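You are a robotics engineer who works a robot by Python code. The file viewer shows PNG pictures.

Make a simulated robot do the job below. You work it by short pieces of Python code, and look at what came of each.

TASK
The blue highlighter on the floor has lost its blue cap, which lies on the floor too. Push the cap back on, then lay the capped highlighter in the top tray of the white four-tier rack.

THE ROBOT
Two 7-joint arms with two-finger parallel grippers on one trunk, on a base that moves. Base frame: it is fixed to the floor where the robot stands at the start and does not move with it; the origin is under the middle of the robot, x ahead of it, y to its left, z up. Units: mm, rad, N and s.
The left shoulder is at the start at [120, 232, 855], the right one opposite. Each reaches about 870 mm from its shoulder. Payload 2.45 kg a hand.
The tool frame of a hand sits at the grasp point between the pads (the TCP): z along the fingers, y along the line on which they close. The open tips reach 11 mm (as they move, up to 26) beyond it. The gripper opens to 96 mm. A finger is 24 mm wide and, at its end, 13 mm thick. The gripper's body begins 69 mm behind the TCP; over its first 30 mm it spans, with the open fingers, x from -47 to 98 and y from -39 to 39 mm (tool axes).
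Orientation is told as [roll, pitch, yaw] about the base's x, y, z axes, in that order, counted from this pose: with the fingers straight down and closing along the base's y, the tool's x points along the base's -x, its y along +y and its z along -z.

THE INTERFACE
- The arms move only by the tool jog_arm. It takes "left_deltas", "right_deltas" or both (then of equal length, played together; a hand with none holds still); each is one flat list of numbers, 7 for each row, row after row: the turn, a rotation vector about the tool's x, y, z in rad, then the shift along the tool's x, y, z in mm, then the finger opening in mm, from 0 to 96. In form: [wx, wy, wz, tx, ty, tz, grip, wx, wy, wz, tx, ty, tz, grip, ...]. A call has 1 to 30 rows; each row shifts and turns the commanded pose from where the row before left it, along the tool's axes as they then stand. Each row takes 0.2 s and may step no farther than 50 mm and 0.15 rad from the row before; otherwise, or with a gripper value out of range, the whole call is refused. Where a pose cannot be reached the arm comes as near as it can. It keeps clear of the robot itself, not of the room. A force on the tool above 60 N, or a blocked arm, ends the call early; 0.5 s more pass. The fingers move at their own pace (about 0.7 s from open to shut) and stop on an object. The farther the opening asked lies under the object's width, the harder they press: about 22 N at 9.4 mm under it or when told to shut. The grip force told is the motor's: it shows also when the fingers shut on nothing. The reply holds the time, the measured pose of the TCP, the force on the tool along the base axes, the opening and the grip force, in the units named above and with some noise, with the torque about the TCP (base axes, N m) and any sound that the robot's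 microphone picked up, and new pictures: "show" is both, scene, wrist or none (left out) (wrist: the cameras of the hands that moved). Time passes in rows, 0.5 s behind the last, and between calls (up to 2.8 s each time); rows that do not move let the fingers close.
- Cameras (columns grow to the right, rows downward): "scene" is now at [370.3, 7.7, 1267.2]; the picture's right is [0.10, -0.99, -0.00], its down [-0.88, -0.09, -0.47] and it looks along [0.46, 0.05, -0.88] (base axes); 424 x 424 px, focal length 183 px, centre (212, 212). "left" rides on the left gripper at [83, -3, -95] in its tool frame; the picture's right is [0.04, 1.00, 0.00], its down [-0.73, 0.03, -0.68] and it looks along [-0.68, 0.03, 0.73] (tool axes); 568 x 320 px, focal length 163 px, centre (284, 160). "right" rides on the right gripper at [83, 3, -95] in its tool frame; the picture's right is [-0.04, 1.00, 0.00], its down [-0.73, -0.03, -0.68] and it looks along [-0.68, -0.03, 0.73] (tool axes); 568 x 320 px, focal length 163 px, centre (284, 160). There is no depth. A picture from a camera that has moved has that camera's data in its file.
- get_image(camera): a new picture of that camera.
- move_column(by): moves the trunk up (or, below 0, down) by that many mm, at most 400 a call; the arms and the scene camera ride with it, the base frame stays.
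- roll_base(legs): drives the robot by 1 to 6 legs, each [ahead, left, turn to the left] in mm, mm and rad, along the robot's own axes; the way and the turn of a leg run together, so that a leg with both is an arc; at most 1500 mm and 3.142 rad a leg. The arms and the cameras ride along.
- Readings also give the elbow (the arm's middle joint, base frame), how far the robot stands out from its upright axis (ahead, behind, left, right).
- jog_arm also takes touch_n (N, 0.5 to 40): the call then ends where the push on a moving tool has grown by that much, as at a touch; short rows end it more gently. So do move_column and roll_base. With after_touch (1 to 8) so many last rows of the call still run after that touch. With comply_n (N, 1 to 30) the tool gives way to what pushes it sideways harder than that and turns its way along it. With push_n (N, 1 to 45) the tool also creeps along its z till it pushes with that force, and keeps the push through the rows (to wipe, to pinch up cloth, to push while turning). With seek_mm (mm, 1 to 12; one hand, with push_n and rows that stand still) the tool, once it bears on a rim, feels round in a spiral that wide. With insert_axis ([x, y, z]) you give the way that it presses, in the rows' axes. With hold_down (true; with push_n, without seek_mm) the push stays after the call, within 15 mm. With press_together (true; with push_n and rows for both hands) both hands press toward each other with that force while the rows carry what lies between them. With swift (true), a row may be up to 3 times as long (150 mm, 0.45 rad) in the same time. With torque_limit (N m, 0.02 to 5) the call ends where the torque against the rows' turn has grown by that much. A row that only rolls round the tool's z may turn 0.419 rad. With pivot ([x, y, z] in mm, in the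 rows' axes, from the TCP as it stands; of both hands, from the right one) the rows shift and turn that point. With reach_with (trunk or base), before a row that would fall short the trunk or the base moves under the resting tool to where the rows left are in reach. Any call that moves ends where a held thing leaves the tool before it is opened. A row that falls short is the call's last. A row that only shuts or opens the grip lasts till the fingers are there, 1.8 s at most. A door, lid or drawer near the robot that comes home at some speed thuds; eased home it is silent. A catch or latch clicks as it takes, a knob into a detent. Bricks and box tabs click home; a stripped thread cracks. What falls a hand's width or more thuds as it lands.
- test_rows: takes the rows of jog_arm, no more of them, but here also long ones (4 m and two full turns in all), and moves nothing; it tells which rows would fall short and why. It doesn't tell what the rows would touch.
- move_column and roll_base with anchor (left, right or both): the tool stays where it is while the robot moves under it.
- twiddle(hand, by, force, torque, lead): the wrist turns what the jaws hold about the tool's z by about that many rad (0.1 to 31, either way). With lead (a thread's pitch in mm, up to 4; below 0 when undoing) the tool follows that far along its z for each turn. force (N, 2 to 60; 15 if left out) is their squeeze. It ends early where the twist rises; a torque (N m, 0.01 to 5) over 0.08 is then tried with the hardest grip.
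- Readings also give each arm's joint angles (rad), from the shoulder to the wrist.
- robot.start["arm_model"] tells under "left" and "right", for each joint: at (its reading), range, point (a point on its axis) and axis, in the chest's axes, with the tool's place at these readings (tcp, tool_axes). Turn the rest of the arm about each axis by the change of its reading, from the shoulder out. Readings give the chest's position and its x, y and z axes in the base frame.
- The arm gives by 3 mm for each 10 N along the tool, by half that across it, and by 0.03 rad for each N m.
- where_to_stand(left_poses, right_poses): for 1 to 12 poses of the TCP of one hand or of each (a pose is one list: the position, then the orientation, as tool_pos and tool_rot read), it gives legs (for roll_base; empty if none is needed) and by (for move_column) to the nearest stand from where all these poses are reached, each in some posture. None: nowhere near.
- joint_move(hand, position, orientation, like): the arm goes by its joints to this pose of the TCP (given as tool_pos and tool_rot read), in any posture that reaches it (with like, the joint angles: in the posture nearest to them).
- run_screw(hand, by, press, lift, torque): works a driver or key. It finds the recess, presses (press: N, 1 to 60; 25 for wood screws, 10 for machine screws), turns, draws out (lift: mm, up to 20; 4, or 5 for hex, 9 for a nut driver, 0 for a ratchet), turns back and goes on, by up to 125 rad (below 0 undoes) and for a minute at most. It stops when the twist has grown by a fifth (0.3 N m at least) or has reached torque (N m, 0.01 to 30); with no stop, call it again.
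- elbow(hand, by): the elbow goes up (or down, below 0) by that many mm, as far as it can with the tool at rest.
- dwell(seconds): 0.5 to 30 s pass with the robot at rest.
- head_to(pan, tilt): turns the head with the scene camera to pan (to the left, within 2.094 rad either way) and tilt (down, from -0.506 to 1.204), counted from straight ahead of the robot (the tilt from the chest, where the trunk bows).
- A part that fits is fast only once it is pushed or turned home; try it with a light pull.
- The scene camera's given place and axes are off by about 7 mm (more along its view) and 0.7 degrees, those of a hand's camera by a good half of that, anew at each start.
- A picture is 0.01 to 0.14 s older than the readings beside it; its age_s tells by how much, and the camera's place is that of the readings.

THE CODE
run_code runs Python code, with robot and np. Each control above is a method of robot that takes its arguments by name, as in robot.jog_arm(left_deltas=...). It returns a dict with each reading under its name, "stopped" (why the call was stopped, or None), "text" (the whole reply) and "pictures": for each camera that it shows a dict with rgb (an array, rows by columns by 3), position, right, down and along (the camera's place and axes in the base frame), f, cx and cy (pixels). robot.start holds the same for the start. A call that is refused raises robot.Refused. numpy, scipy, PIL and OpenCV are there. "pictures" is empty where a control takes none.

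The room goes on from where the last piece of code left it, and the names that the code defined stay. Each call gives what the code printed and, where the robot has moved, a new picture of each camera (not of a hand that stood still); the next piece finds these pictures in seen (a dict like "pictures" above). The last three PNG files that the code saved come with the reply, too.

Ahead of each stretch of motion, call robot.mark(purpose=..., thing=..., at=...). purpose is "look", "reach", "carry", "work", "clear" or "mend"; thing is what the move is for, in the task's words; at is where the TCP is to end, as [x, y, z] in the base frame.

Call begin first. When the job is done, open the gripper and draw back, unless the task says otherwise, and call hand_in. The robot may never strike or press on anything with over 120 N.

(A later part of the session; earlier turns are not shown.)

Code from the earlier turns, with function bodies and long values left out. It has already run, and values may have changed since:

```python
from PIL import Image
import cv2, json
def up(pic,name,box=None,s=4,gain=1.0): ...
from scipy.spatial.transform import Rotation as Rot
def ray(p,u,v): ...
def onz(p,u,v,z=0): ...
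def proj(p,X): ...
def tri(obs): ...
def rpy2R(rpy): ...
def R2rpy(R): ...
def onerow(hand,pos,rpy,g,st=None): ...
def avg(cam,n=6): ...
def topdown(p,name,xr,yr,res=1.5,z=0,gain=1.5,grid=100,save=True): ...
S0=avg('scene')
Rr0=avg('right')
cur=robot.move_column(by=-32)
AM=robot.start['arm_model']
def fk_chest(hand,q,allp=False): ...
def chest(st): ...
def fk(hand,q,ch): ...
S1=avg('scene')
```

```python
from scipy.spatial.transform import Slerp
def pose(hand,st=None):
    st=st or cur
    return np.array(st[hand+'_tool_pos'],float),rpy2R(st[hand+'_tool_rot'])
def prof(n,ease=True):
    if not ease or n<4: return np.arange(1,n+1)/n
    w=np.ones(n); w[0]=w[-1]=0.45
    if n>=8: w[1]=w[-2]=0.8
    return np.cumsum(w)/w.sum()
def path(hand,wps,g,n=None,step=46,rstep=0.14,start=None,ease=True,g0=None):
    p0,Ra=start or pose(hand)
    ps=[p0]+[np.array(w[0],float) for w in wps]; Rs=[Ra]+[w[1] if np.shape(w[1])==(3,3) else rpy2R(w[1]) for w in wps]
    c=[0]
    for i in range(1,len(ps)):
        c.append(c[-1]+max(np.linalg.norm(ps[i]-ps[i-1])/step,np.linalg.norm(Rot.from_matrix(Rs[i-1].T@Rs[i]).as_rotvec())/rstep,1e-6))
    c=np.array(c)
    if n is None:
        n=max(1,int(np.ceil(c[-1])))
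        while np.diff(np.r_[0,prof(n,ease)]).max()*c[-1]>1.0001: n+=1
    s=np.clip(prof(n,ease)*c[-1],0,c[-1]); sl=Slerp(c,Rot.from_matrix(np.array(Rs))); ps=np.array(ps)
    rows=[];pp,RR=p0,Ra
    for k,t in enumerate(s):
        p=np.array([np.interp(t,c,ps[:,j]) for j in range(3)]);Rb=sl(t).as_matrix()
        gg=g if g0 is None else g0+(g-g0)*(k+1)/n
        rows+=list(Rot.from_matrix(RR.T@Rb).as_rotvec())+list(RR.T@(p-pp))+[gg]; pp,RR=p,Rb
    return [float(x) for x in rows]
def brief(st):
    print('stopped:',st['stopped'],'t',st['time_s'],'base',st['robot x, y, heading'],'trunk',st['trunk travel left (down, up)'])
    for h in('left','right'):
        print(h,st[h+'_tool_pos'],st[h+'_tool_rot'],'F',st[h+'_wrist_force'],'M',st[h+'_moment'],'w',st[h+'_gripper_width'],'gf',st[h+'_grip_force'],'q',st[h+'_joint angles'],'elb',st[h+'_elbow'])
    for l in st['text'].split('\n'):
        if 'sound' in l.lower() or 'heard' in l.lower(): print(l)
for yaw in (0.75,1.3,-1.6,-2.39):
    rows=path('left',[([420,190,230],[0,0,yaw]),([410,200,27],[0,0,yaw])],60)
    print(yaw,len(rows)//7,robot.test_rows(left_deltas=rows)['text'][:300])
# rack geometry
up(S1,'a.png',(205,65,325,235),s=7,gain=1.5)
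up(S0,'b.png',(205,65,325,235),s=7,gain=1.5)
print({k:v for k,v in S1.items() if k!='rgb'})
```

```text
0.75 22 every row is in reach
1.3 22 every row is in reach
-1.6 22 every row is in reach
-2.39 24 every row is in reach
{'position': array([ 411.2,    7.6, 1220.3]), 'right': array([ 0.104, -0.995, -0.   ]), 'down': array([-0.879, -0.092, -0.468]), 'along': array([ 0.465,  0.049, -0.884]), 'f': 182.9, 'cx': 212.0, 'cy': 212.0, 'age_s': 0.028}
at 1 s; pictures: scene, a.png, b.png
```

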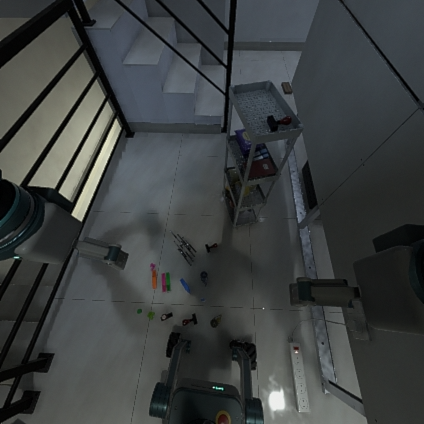

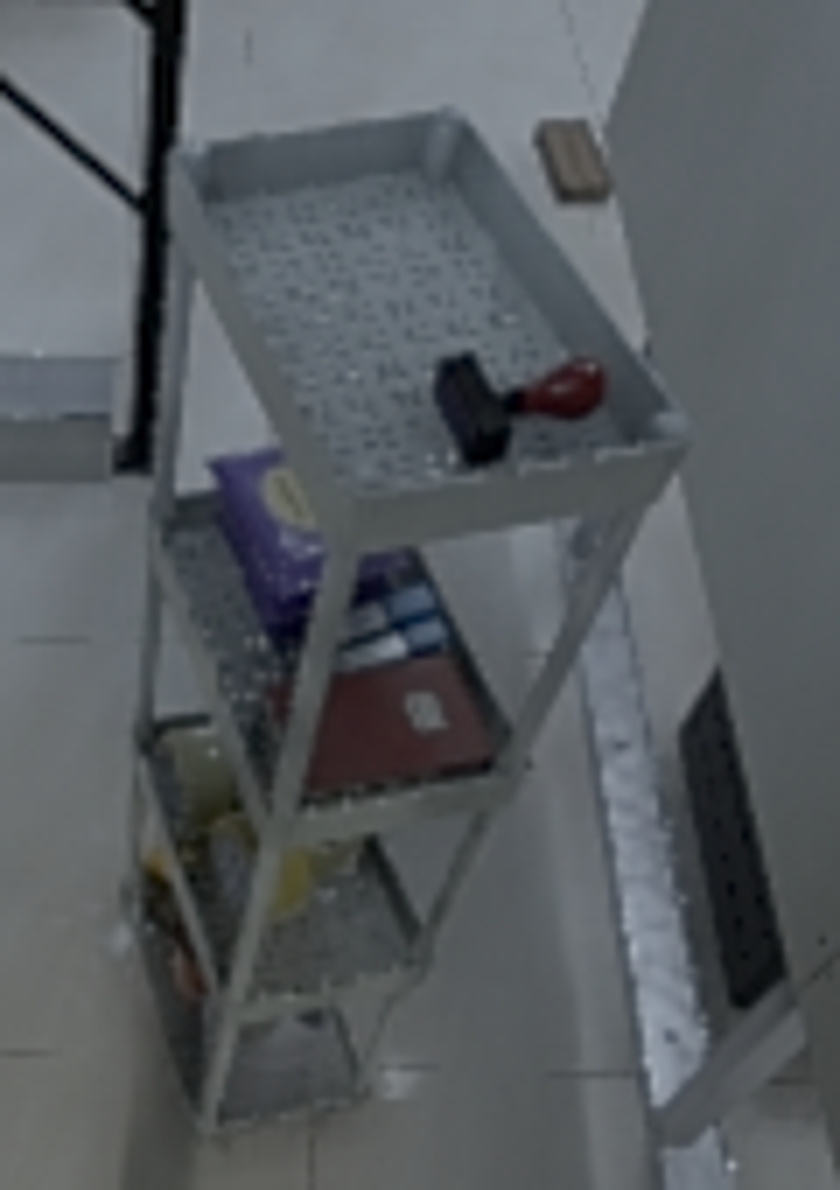

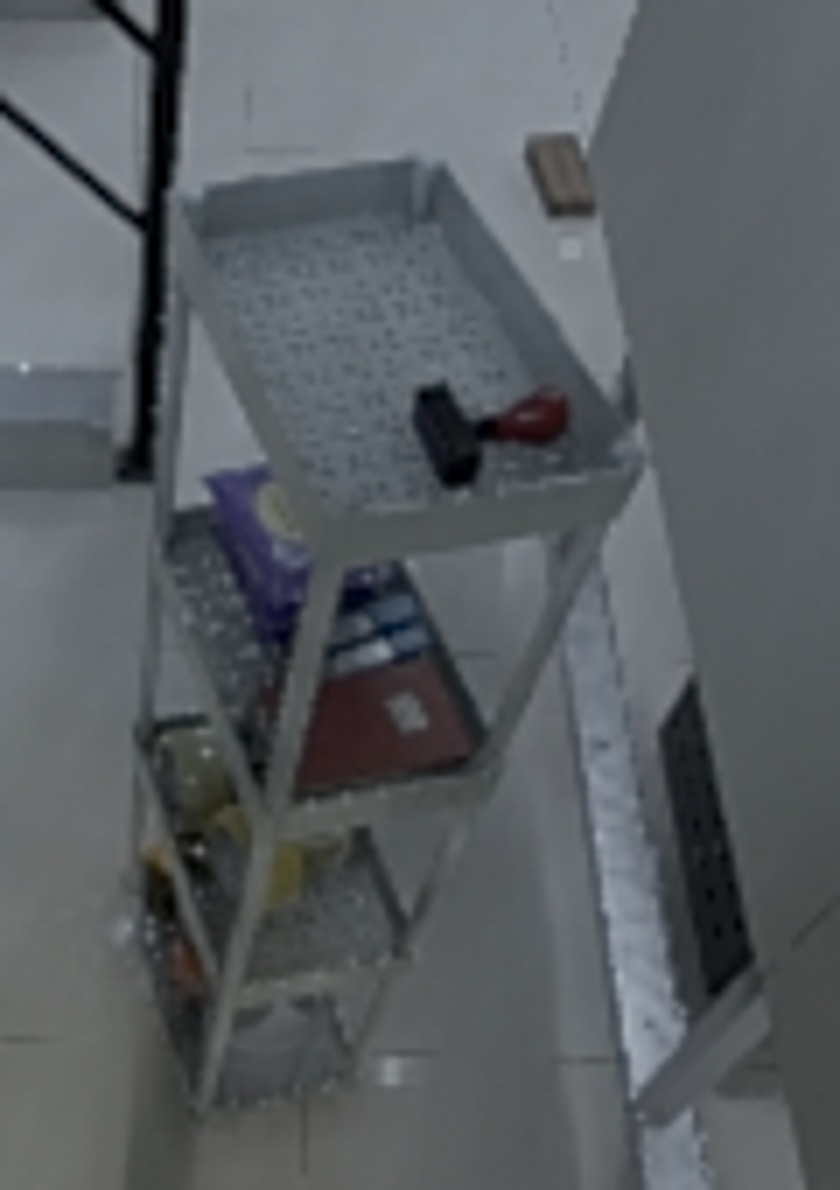

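```python
foot=onz(S1,205+207/7,65+1137/7,0);print('foot',foot)
o,d=ray(S1,205+345/7,65+503/7);top=o+d*(foot[0]-o[0])/d[0];print('top',top)
for x,y in((345,503),(690,437),(452,108),(172,150)): print(onz(S1,205+x/7,65+y/7,top[2]))
robot.mark(purpose="reach",thing="blue highlighter",at=[430,165,160])
rows=path('left',[([430,165,160],[0,0,0.75])],60)
cur=robot.jog_arm(left_deltas=rows); brief(cur)
L1=avg('left')
up(L1,'a.png',s=3,gain=1.3)
topdown(L1,'b.png',(400,620),(0,260),res=0.22,z=8,grid=20,gain=1.3)
```

```text
foot [ 944.794 -100.34     0.   ]
top [944.794 -82.435 786.155]
[944.794 -82.435 786.155]
[1011.658 -256.843  786.155]
[1307.32  -149.634  786.155]
[1243.224   20.1    786.155]
stopped: None t 6.1 base [-0.2, 0.8, -0.005] trunk [0.0, 567.0]
left [426.1, 163.3, 160.4] [0.003, 0.003, 0.747] F [-0.1, 1.0, -0.3] M [0.0, 0.04, 0.02] w 59.9 gf 0.0 q [1.466, 0.482, -2.065, 1.415, 0.857, -0.787, 2.154] elb [366.5, 366.5, 610.1]
right [428.8, -142.2, 971.6] [0.001, -0.001, 0.0] F [-0.1, -0.2, -0.5] M [0.03, 0.01, 0.02] w 96.2 gf 0.0 q [2.906, 0.63, -1.375, 1.756, -0.798, 2.009, -1.772] elb [345.5, -412.7, 1026.5]
at 6 s; pictures: scene, left, a.png, b.png
```

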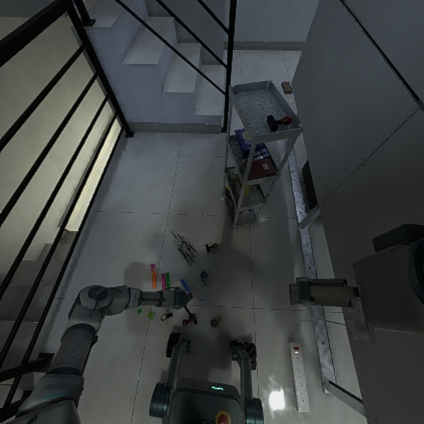

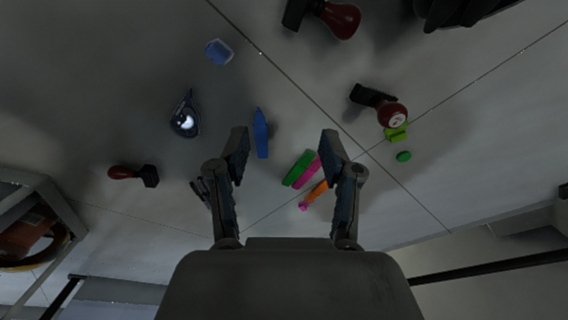

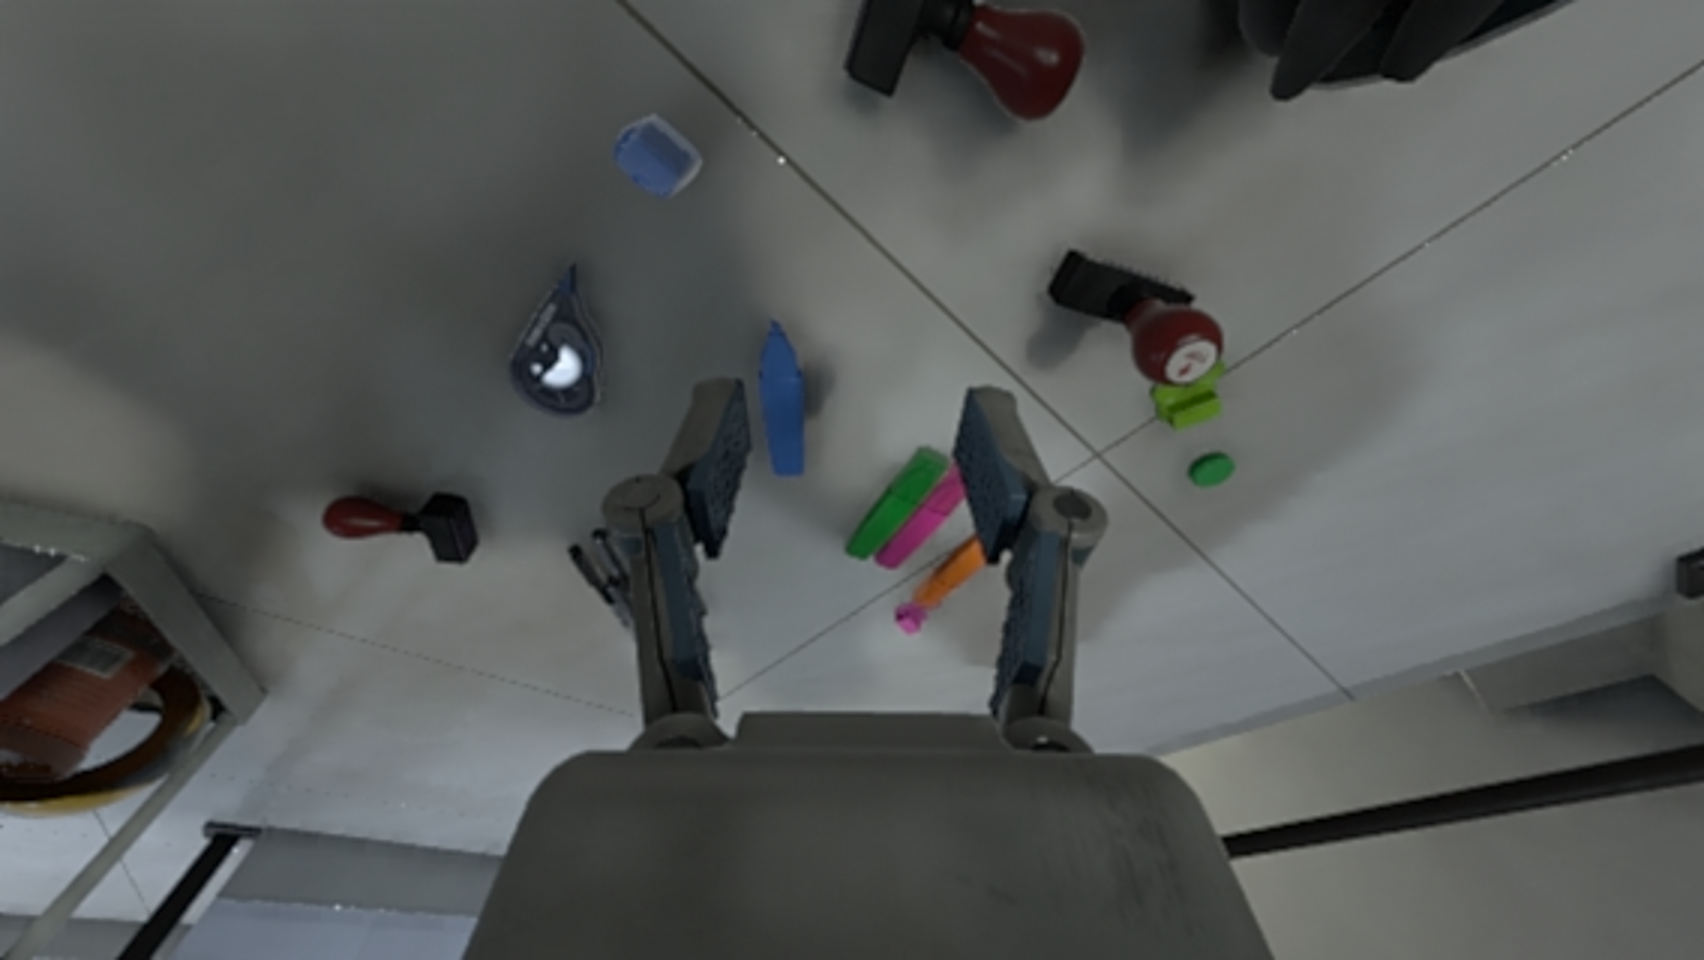

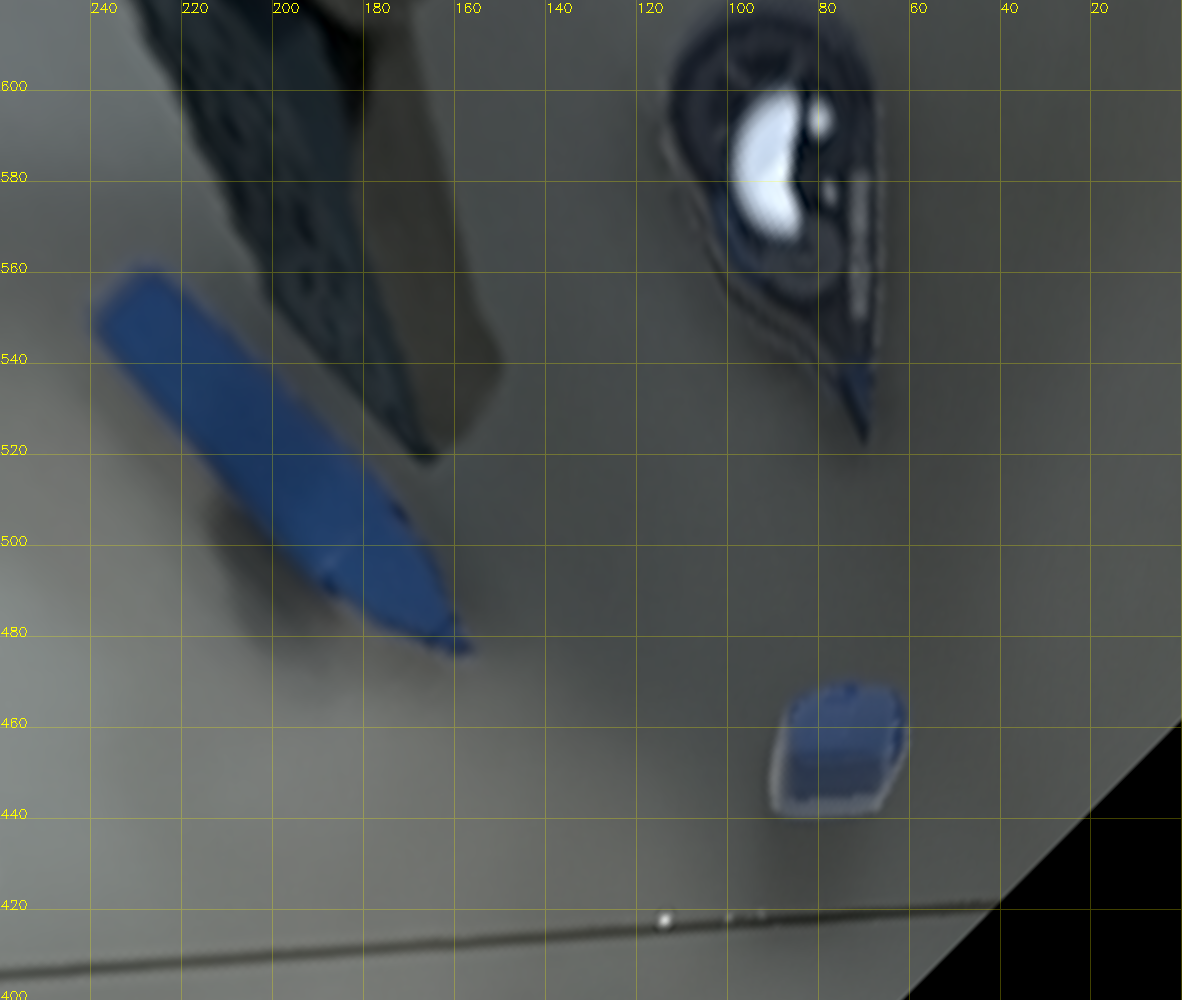

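```python
L1=avg('left',16)
print({k:v for k,v in L1.items() if k!='rgb'})
def upn(pic,name,box,s=16,lo=1,hi=99.8,save=True):
    a=pic['rgb'][box[1]:box[3],box[0]:box[2]].astype(np.float32)
    l,h=np.percentile(a,[lo,hi]); a=cv2.resize((a-l)/(h-l),None,fx=s,fy=s,interpolation=cv2.INTER_CUBIC)
    a=(np.clip(a,0,1)*255).astype(np.uint8)
    if save: Image.fromarray(a).save(name)
    return a
upn(L1,'a.png',(194,28,244,76),20)
upn(L1,'b.png',(235,100,290,165),16)
topdown(L1,'c.png',(200,620),(0,450),res=0.4,z=10,grid=50,gain=1.6)
```

```text
{'position': array([368.2, 105.3, 256.4]), 'right': array([-0.708,  0.706,  0.005]), 'down': array([0.523, 0.519, 0.676]), 'along': array([ 0.475,  0.482, -0.737]), 'f': 162.9, 'cx': 284.0, 'cy': 160.0, 'age_s': 0.03}
at 6 s; pictures: a.png, b.png, c.png
```

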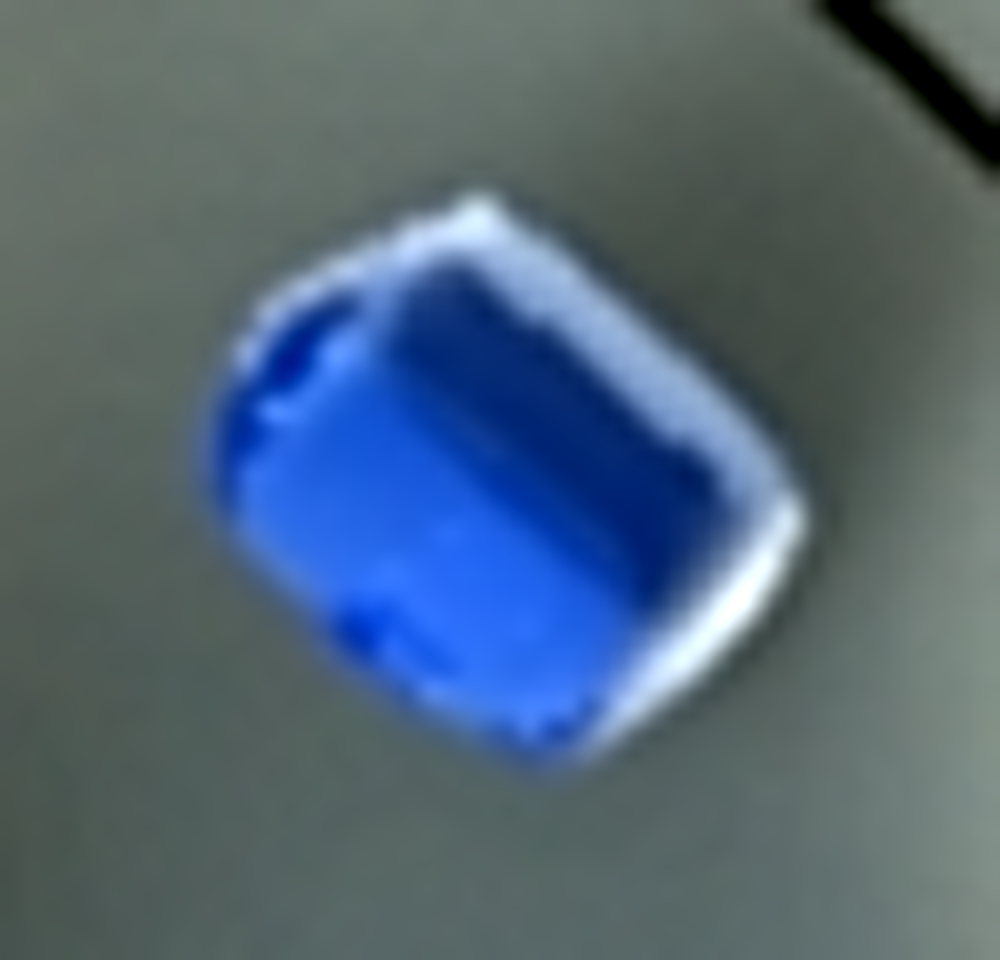

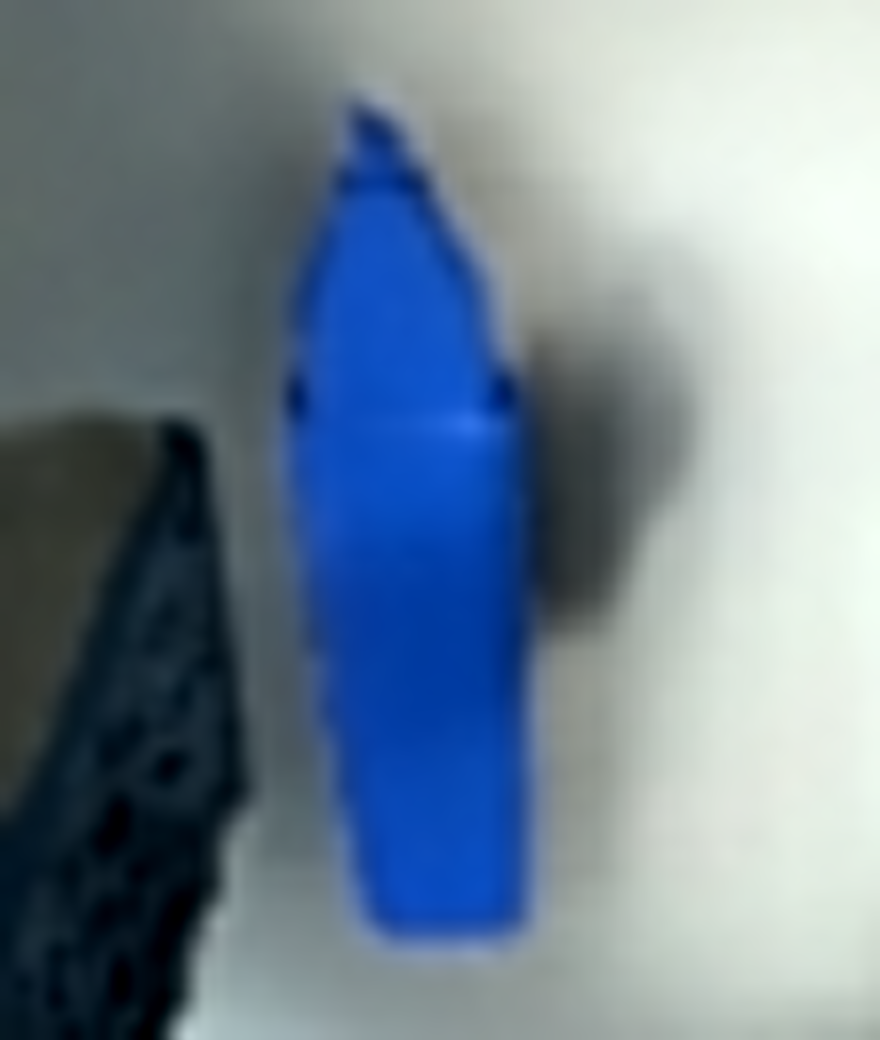

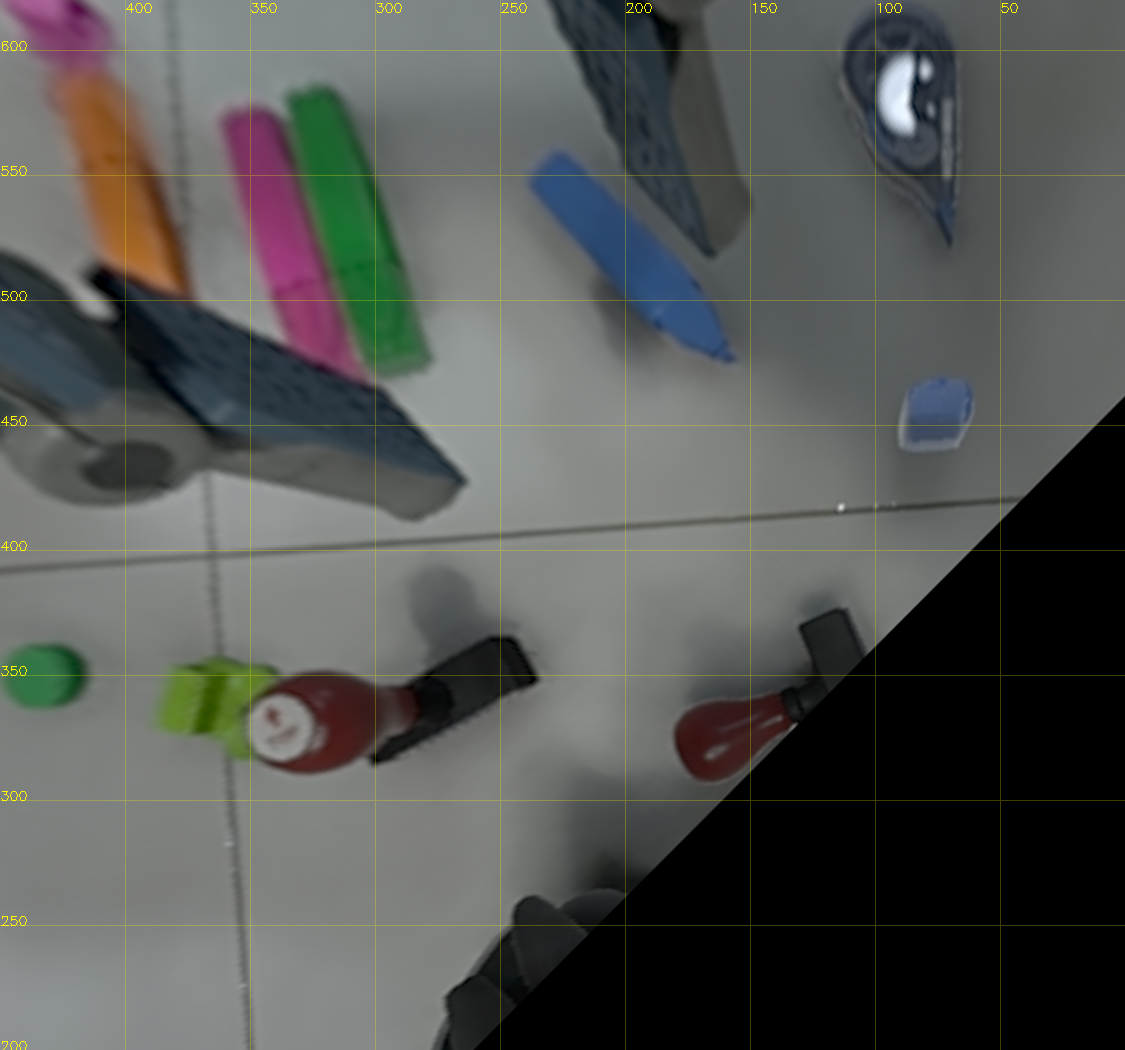

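```python
def Rzx(z,x):
    z=np.array(z,float);z/=np.linalg.norm(z);x=np.array(x,float);x-=z*(x@z);x/=np.linalg.norm(x)
    return np.column_stack([x,np.cross(z,x),z])
def ik(hand,pos,Rt,q0,ch,it=60):
    q=np.array(q0,float);rg=np.array(AM[hand]['range']);mid=rg.mean(1);half=(rg[:,1]-rg[:,0])/2
    for k in range(it):
        p,Rm,pts,axs=fk(hand,q,ch)
        e=np.r_[(pos-p)/300,Rot.from_matrix(Rt@Rm.T).as_rotvec()]
        J=np.vstack([np.cross(axs,p-pts).T/300,axs.T])
        Jp=J.T@np.linalg.inv(J@J.T+1e-4*np.eye(6))
        dq=Jp@e-(np.eye(7)-Jp@J)@(((q-mid)/half)**5)*0.1*(k<it-8)
        dq*=min(1,0.2/np.abs(dq).max()); q=np.clip(q+dq,rg[:,0],rg[:,1])
    return q,np.linalg.norm(e[:3])*300,np.linalg.norm(e[3:])
def sim(hand,rows,start=None,q=None,ch=None):
    p,Rm=start or pose(hand); q=cur[hand+'_joint angles'] if q is None else q; ch=ch or chest(cur); worst=0
    for r in np.reshape(rows,(-1,7)):
        p=p+Rm@r[3:6];Rm=Rm@Rot.from_rotvec(r[:3]).as_matrix();q,e,er=ik(hand,p,Rm,q,ch,20);worst=max(worst,e+300*er)
    return q,worst
for xs in (1,-1):
  for z in (330,420,520):
    RL=Rzx([0,-1,0],[xs,0,0])
    rows=path('left',[([400,150,z],RL),([400,25,z],RL)],45)
    print(xs,z,len(rows)//7,sim('left',rows),robot.test_rows(left_deltas=rows)['text'][:200])
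upn(L1,'a.png',(275,140,335,200),16)
```

```text
1 330 23 (array([ 0.585,  0.393, -0.617,  1.31 ,  2.165, -1.14 ,  2.617]), np.float64(9.348039684162798e-13)) every row is in reach
1 420 23 (array([ 0.658,  0.647, -0.82 ,  1.693,  2.34 , -0.86 ,  2.745]), np.float64(9.42759819523882e-13)) every row is in reach
1 520 23 (array([ 0.871,  0.873, -1.022,  2.018,  2.507, -0.599,  2.837]), np.float64(5.084668514813694e-13)) every row is in reach
-1 330 17 (array([ 0.507,  0.256, -0.376,  1.31 ,  1.929, -1.289, -0.442]), np.float64(6.067758567939649e-13)) every row is in reach
-1 420 17 (array([ 0.441,  0.368, -0.385,  1.692,  1.92 , -1.168, -0.171]), np.float64(5.799745135799175e-13)) every row is in reach
-1 520 17 (array([ 0.462,  0.499, -0.403,  2.018,  1.908, -1.027,  0.121]), np.float64(6.189487674831648e-13)) every row is in reach
at 6 s; pictures: scene, a.png
```

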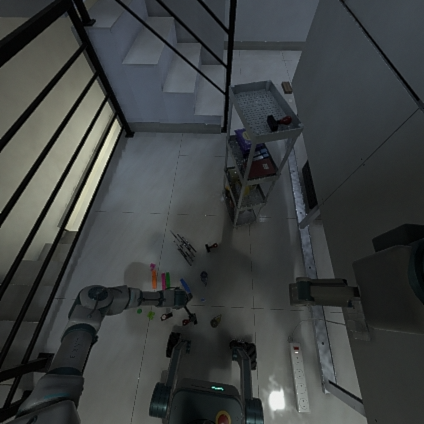

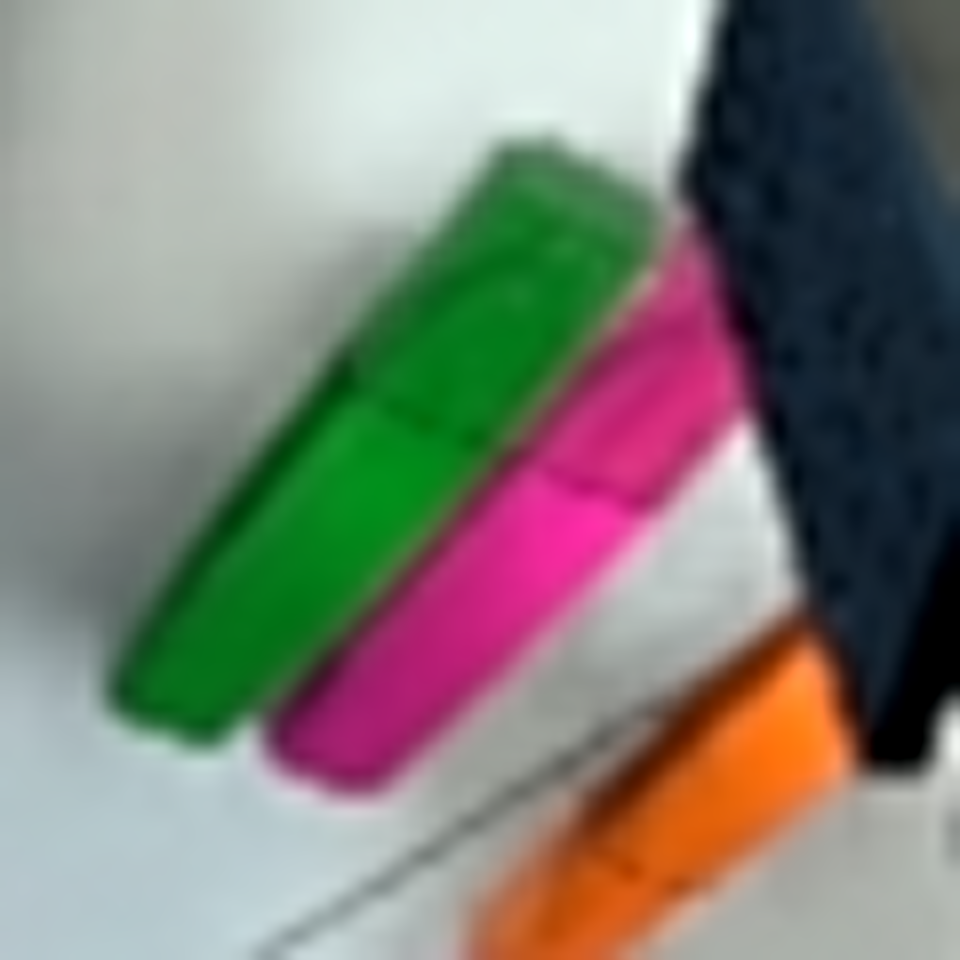

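```python
RL=Rzx([0,-1,0],[1,0,0])
rr=path('right',[([385,-70,220],[0,0,-0.5])],50)
n=len(rr)//7
rl=path('left',[([410,150,350],RL)],45); n=max(n,len(rl)//7)
rr=path('right',[([385,-70,220],[0,0,-0.5])],50,n=n); rl=path('left',[([410,150,350],RL)],45,n=n)
t=robot.test_rows(left_deltas=rl,right_deltas=rr)['text'];print(n,t)
if t.startswith('every'):
    robot.mark(purpose="reach",thing="blue cap",at=[385,-70,220])
    cur=robot.jog_arm(left_deltas=rl,right_deltas=rr); brief(cur)
    L2=avg('left');R2=avg('right')
    up(L2,'a.png',s=3,gain=1.8); Image.open('a.png').rotate(90,expand=True).save('a.png')
    topdown(R2,'b.png',(200,620),(-300,260),res=0.5,z=8,grid=50,gain=1.5)
    topdown(L2,'c.png',(0,500),(-500,150),res=0.6,z=8,grid=50,gain=1.8)
```

```text
21 every row is in reach
stopped: None t 11.3 base [-0.2, 0.8, -0.005] trunk [0.0, 567.0]
left [409.6, 150.7, 351.9] [1.576, 0.0, -3.141] F [-0.7, 0.1, 0.2] M [0.02, 0.01, -0.01] w 44.8 gf 0.0 q [0.737, 0.771, -0.913, 1.33, 2.651, -1.178, 2.41] elb [189.2, 453.7, 564.0]
right [384.1, -70.1, 223.4] [-0.003, -0.003, -0.499] F [-0.2, -1.0, -0.3] M [0.02, 0.0, -0.01] w 49.6 gf 0.0 q [1.6, 0.325, -2.176, 1.665, -2.332, 0.965, -0.874] elb [406.7, -314.0, 630.9]
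at 11 s; pictures: scene, right, left, a.png, b.png, c.png
```

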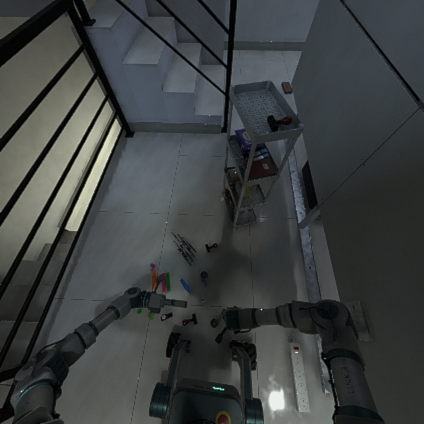

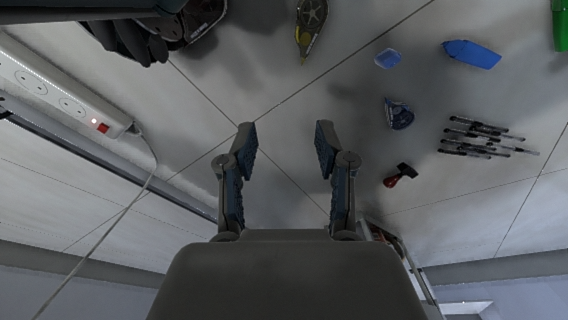

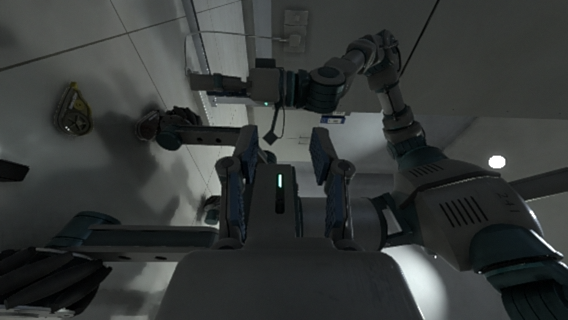

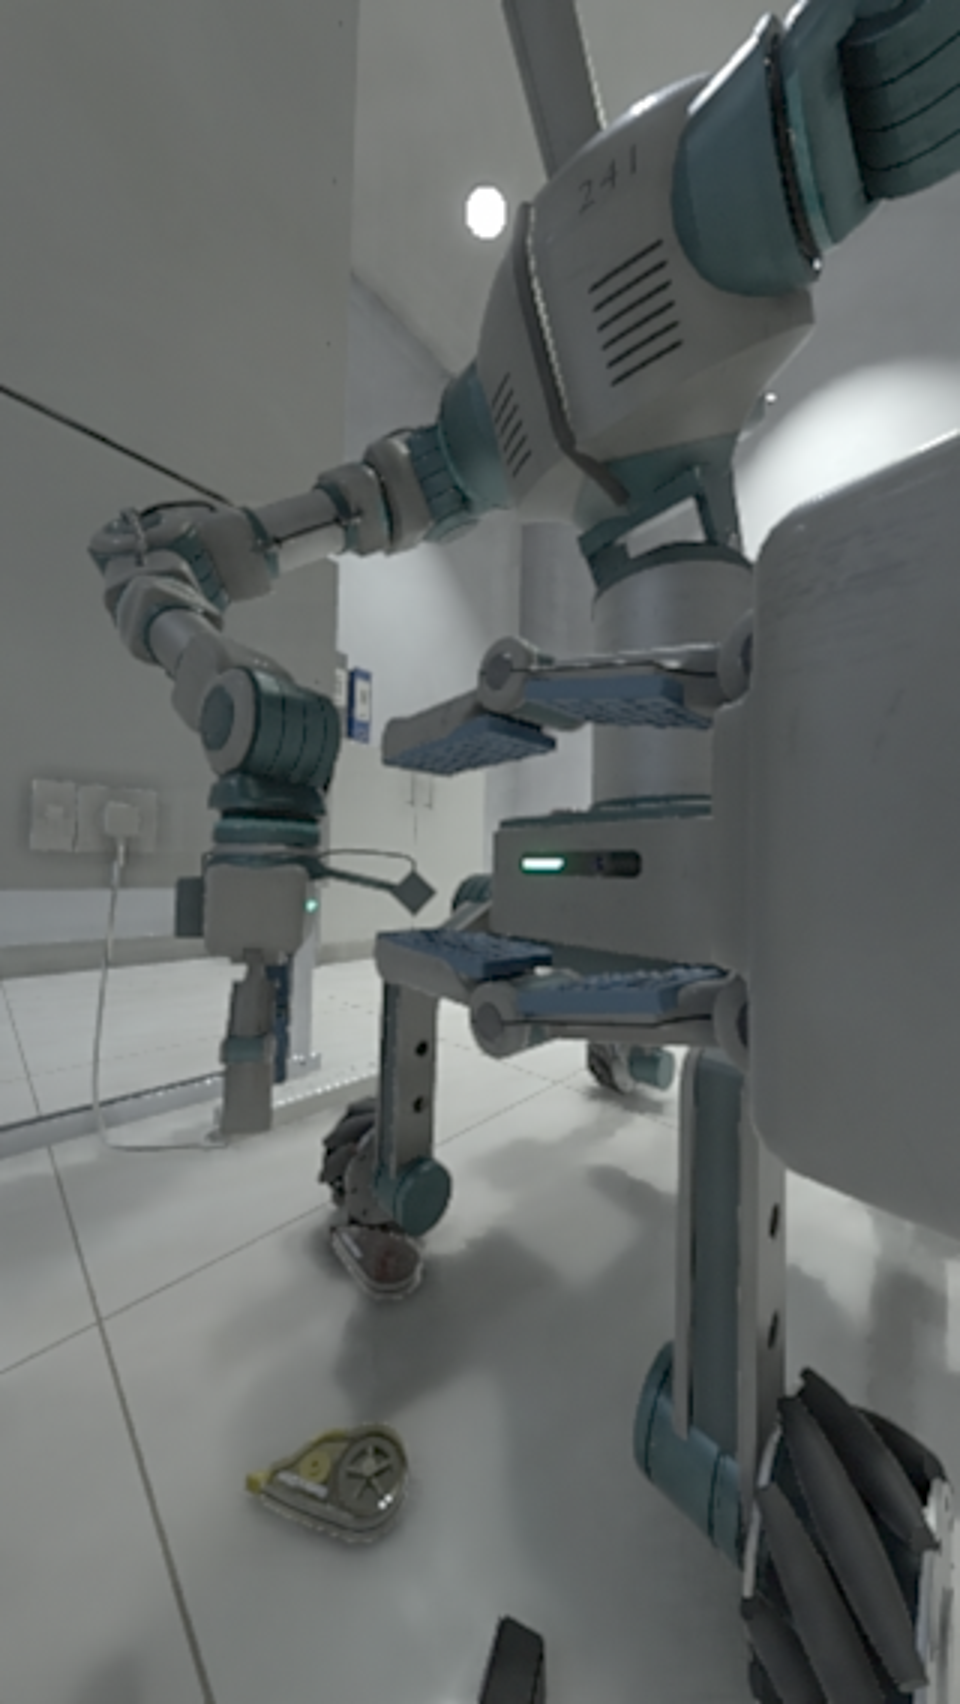

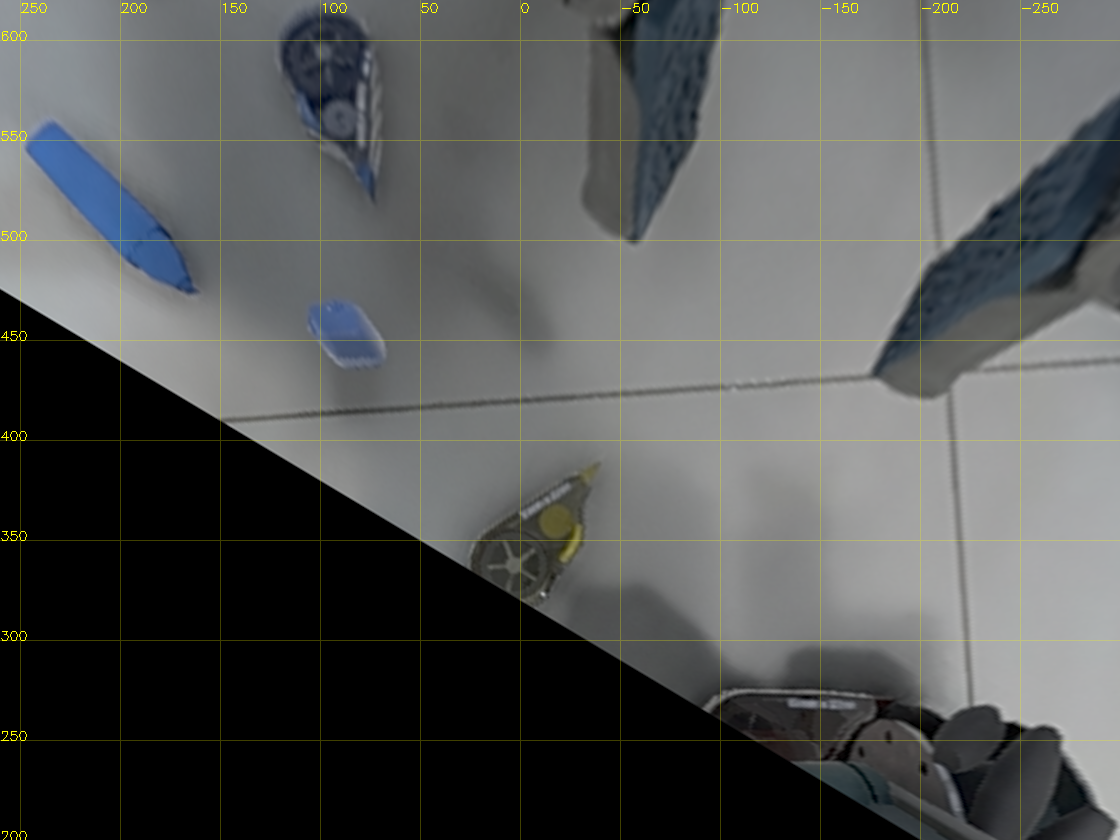

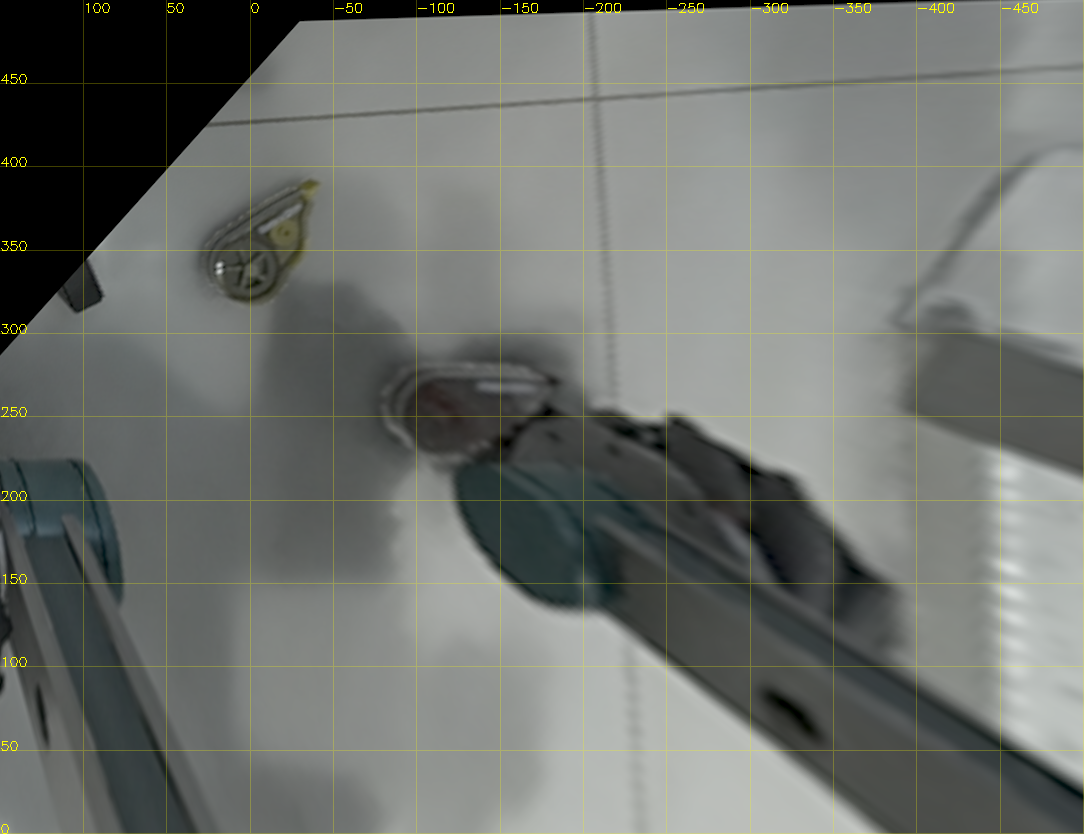

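```python
OB={'tape3':[(225,-115),(235,-92),(258,-84),(279,-100),(280,-160),(272,-187),(252,-170),(230,-140)],
'tape2':[(316,0),(335,27),(360,20),(391,-40),(345,-34),(322,-18)],
'stamp':[(312,100),(320,88),(378,110),(372,130),(340,178),(310,175)],
'stamp2':[(347,233),(368,245),(335,312),(314,300),(322,265)],
'tape1':[(521,72),(560,66),(605,68),(616,92),(597,116),(555,106)],
'cap':[(443,66),(458,66),(458,91),(443,91)],
'green':[(318,335),(357,335),(365,448),(335,448)],
'strip':[(20,-430),(305,-413),(305,-385),(410,-470),(410,-520),(20,-500)],
'hl':[(476,156),(510,170),(562,228),(550,241),(490,190)]}
def dens(poly,s=4):
    out=[]
    for a,b in zip(poly,poly[1:]+poly[:1]):
        a=np.array(a,float);b=np.array(b,float);n=int(np.linalg.norm(b-a)/s)+1
        out+=[a+(b-a)*i/n for i in range(n)]
    return np.array(out)
OBP={k:dens(v) for k,v in OB.items()}
def R2d(t): return np.array([[np.cos(t),-np.sin(t)],[np.sin(t),np.cos(t)]])
def Vm(t): return np.eye(2) if abs(t)<1e-6 else np.array([[np.sin(t),-(1-np.cos(t))],[1-np.cos(t),np.sin(t)]])/t
def adv(b,leg,s=1): return np.r_[b[:2]+R2d(b[2])@Vm(leg[2]*s)@(np.array(leg[:2])*s),b[2]+leg[2]*s]
def legto(a,b):
    a=np.array(a,float);b=np.array(b,float);t=b[2]-a[2]; return [float(v) for v in np.r_[np.linalg.solve(Vm(t),R2d(a[2]).T@(b[:2]-a[:2])),t]]
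def clear(b,hl=70):
    out={}
    for k,pts in OBP.items():
        q=np.abs((pts-b[:2])@R2d(b[2])); d=np.abs(q-[198,192.5])-[hl,27]
        out[k]=np.where(d.max(1)>0,np.linalg.norm(np.maximum(d,0),axis=1),d.max(1)).min()
    return out
def check(poses):
    for a,b in zip(poses,poses[1:]):
        l=legto(a,b);cs=[clear(adv(np.array(a,float),l,s)) for s in np.linspace(0.1,1,25)]
        print(np.round(l,2),{k:int(min(c[k] for c in cs)) for k in OB if min(c[k] for c in cs)<70})
def sh(b,side=-1): return np.array(b[:2])+R2d(b[2])@[133,232*side]
b0=cur['robot x, y, heading']
PS=[b0,[0,-55,0],[85,-108,0.33],[135,-82,0.50],[175,-70,0.66],[220,-38,0.84]]
check(PS)
for b in PS[2:]: print(b,sh(b),'cap',np.linalg.norm(sh(b)-[450,79]),R2d(b[2]).T@(np.array([450,79])-b[:2]),'hl',np.linalg.norm(sh(b)-[523,203]),R2d(b[2]).T@(np.array([523,203])-b[:2]))
topdown(L2,'c.png',(-500,400),(-650,250),res=0.9,z=0,grid=100,gain=1.5)
topdown(R2,'b.png',(0,700),(-650,0),res=0.7,z=0,grid=50,gain=1.5)
```

```text
[  0.34 -55.8    0.  ] {'tape3': -5, 'stamp': 41}
[ 75.48 -66.54   0.33] {'tape3': 26, 'stamp': 26, 'strip': 64}
[56.31  3.64  0.17] {'tape3': 21, 'stamp': 19, 'stamp2': 62, 'strip': 30}
[ 40.08 -11.9    0.16] {'tape3': 52, 'tape2': 56, 'stamp': 27, 'stamp2': 53, 'strip': 17}
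[54.81 -7.27  0.18] {'tape3': 58, 'tape2': 38, 'stamp': 58, 'stamp2': 43, 'tape1': 20, 'cap': 57, 'strip': 18}
[85, -108, 0.33] [ 286.002 -284.384] cap 398.6771567606145 [405.902  58.634] hl 541.9515630266005 [515.144 152.288]
[135, -82, 0.5] [ 362.945 -221.836] cap 313.17817612983526 [353.626  -9.728] hl 453.98544942456556 [477.138  64.094]
[175, -70, 0.66] [ 422.312 -171.734] cap 252.25777997882315 [308.602 -50.898] hl 388.02496206368613 [442.298   2.303]
[220, -38, 0.84] [481.53  -93.814] cap 175.66658550014145 [240.64  -93.175] hl 299.6969082722171 [381.7   -64.768]
at 11 s; pictures: c.png, b.png
```

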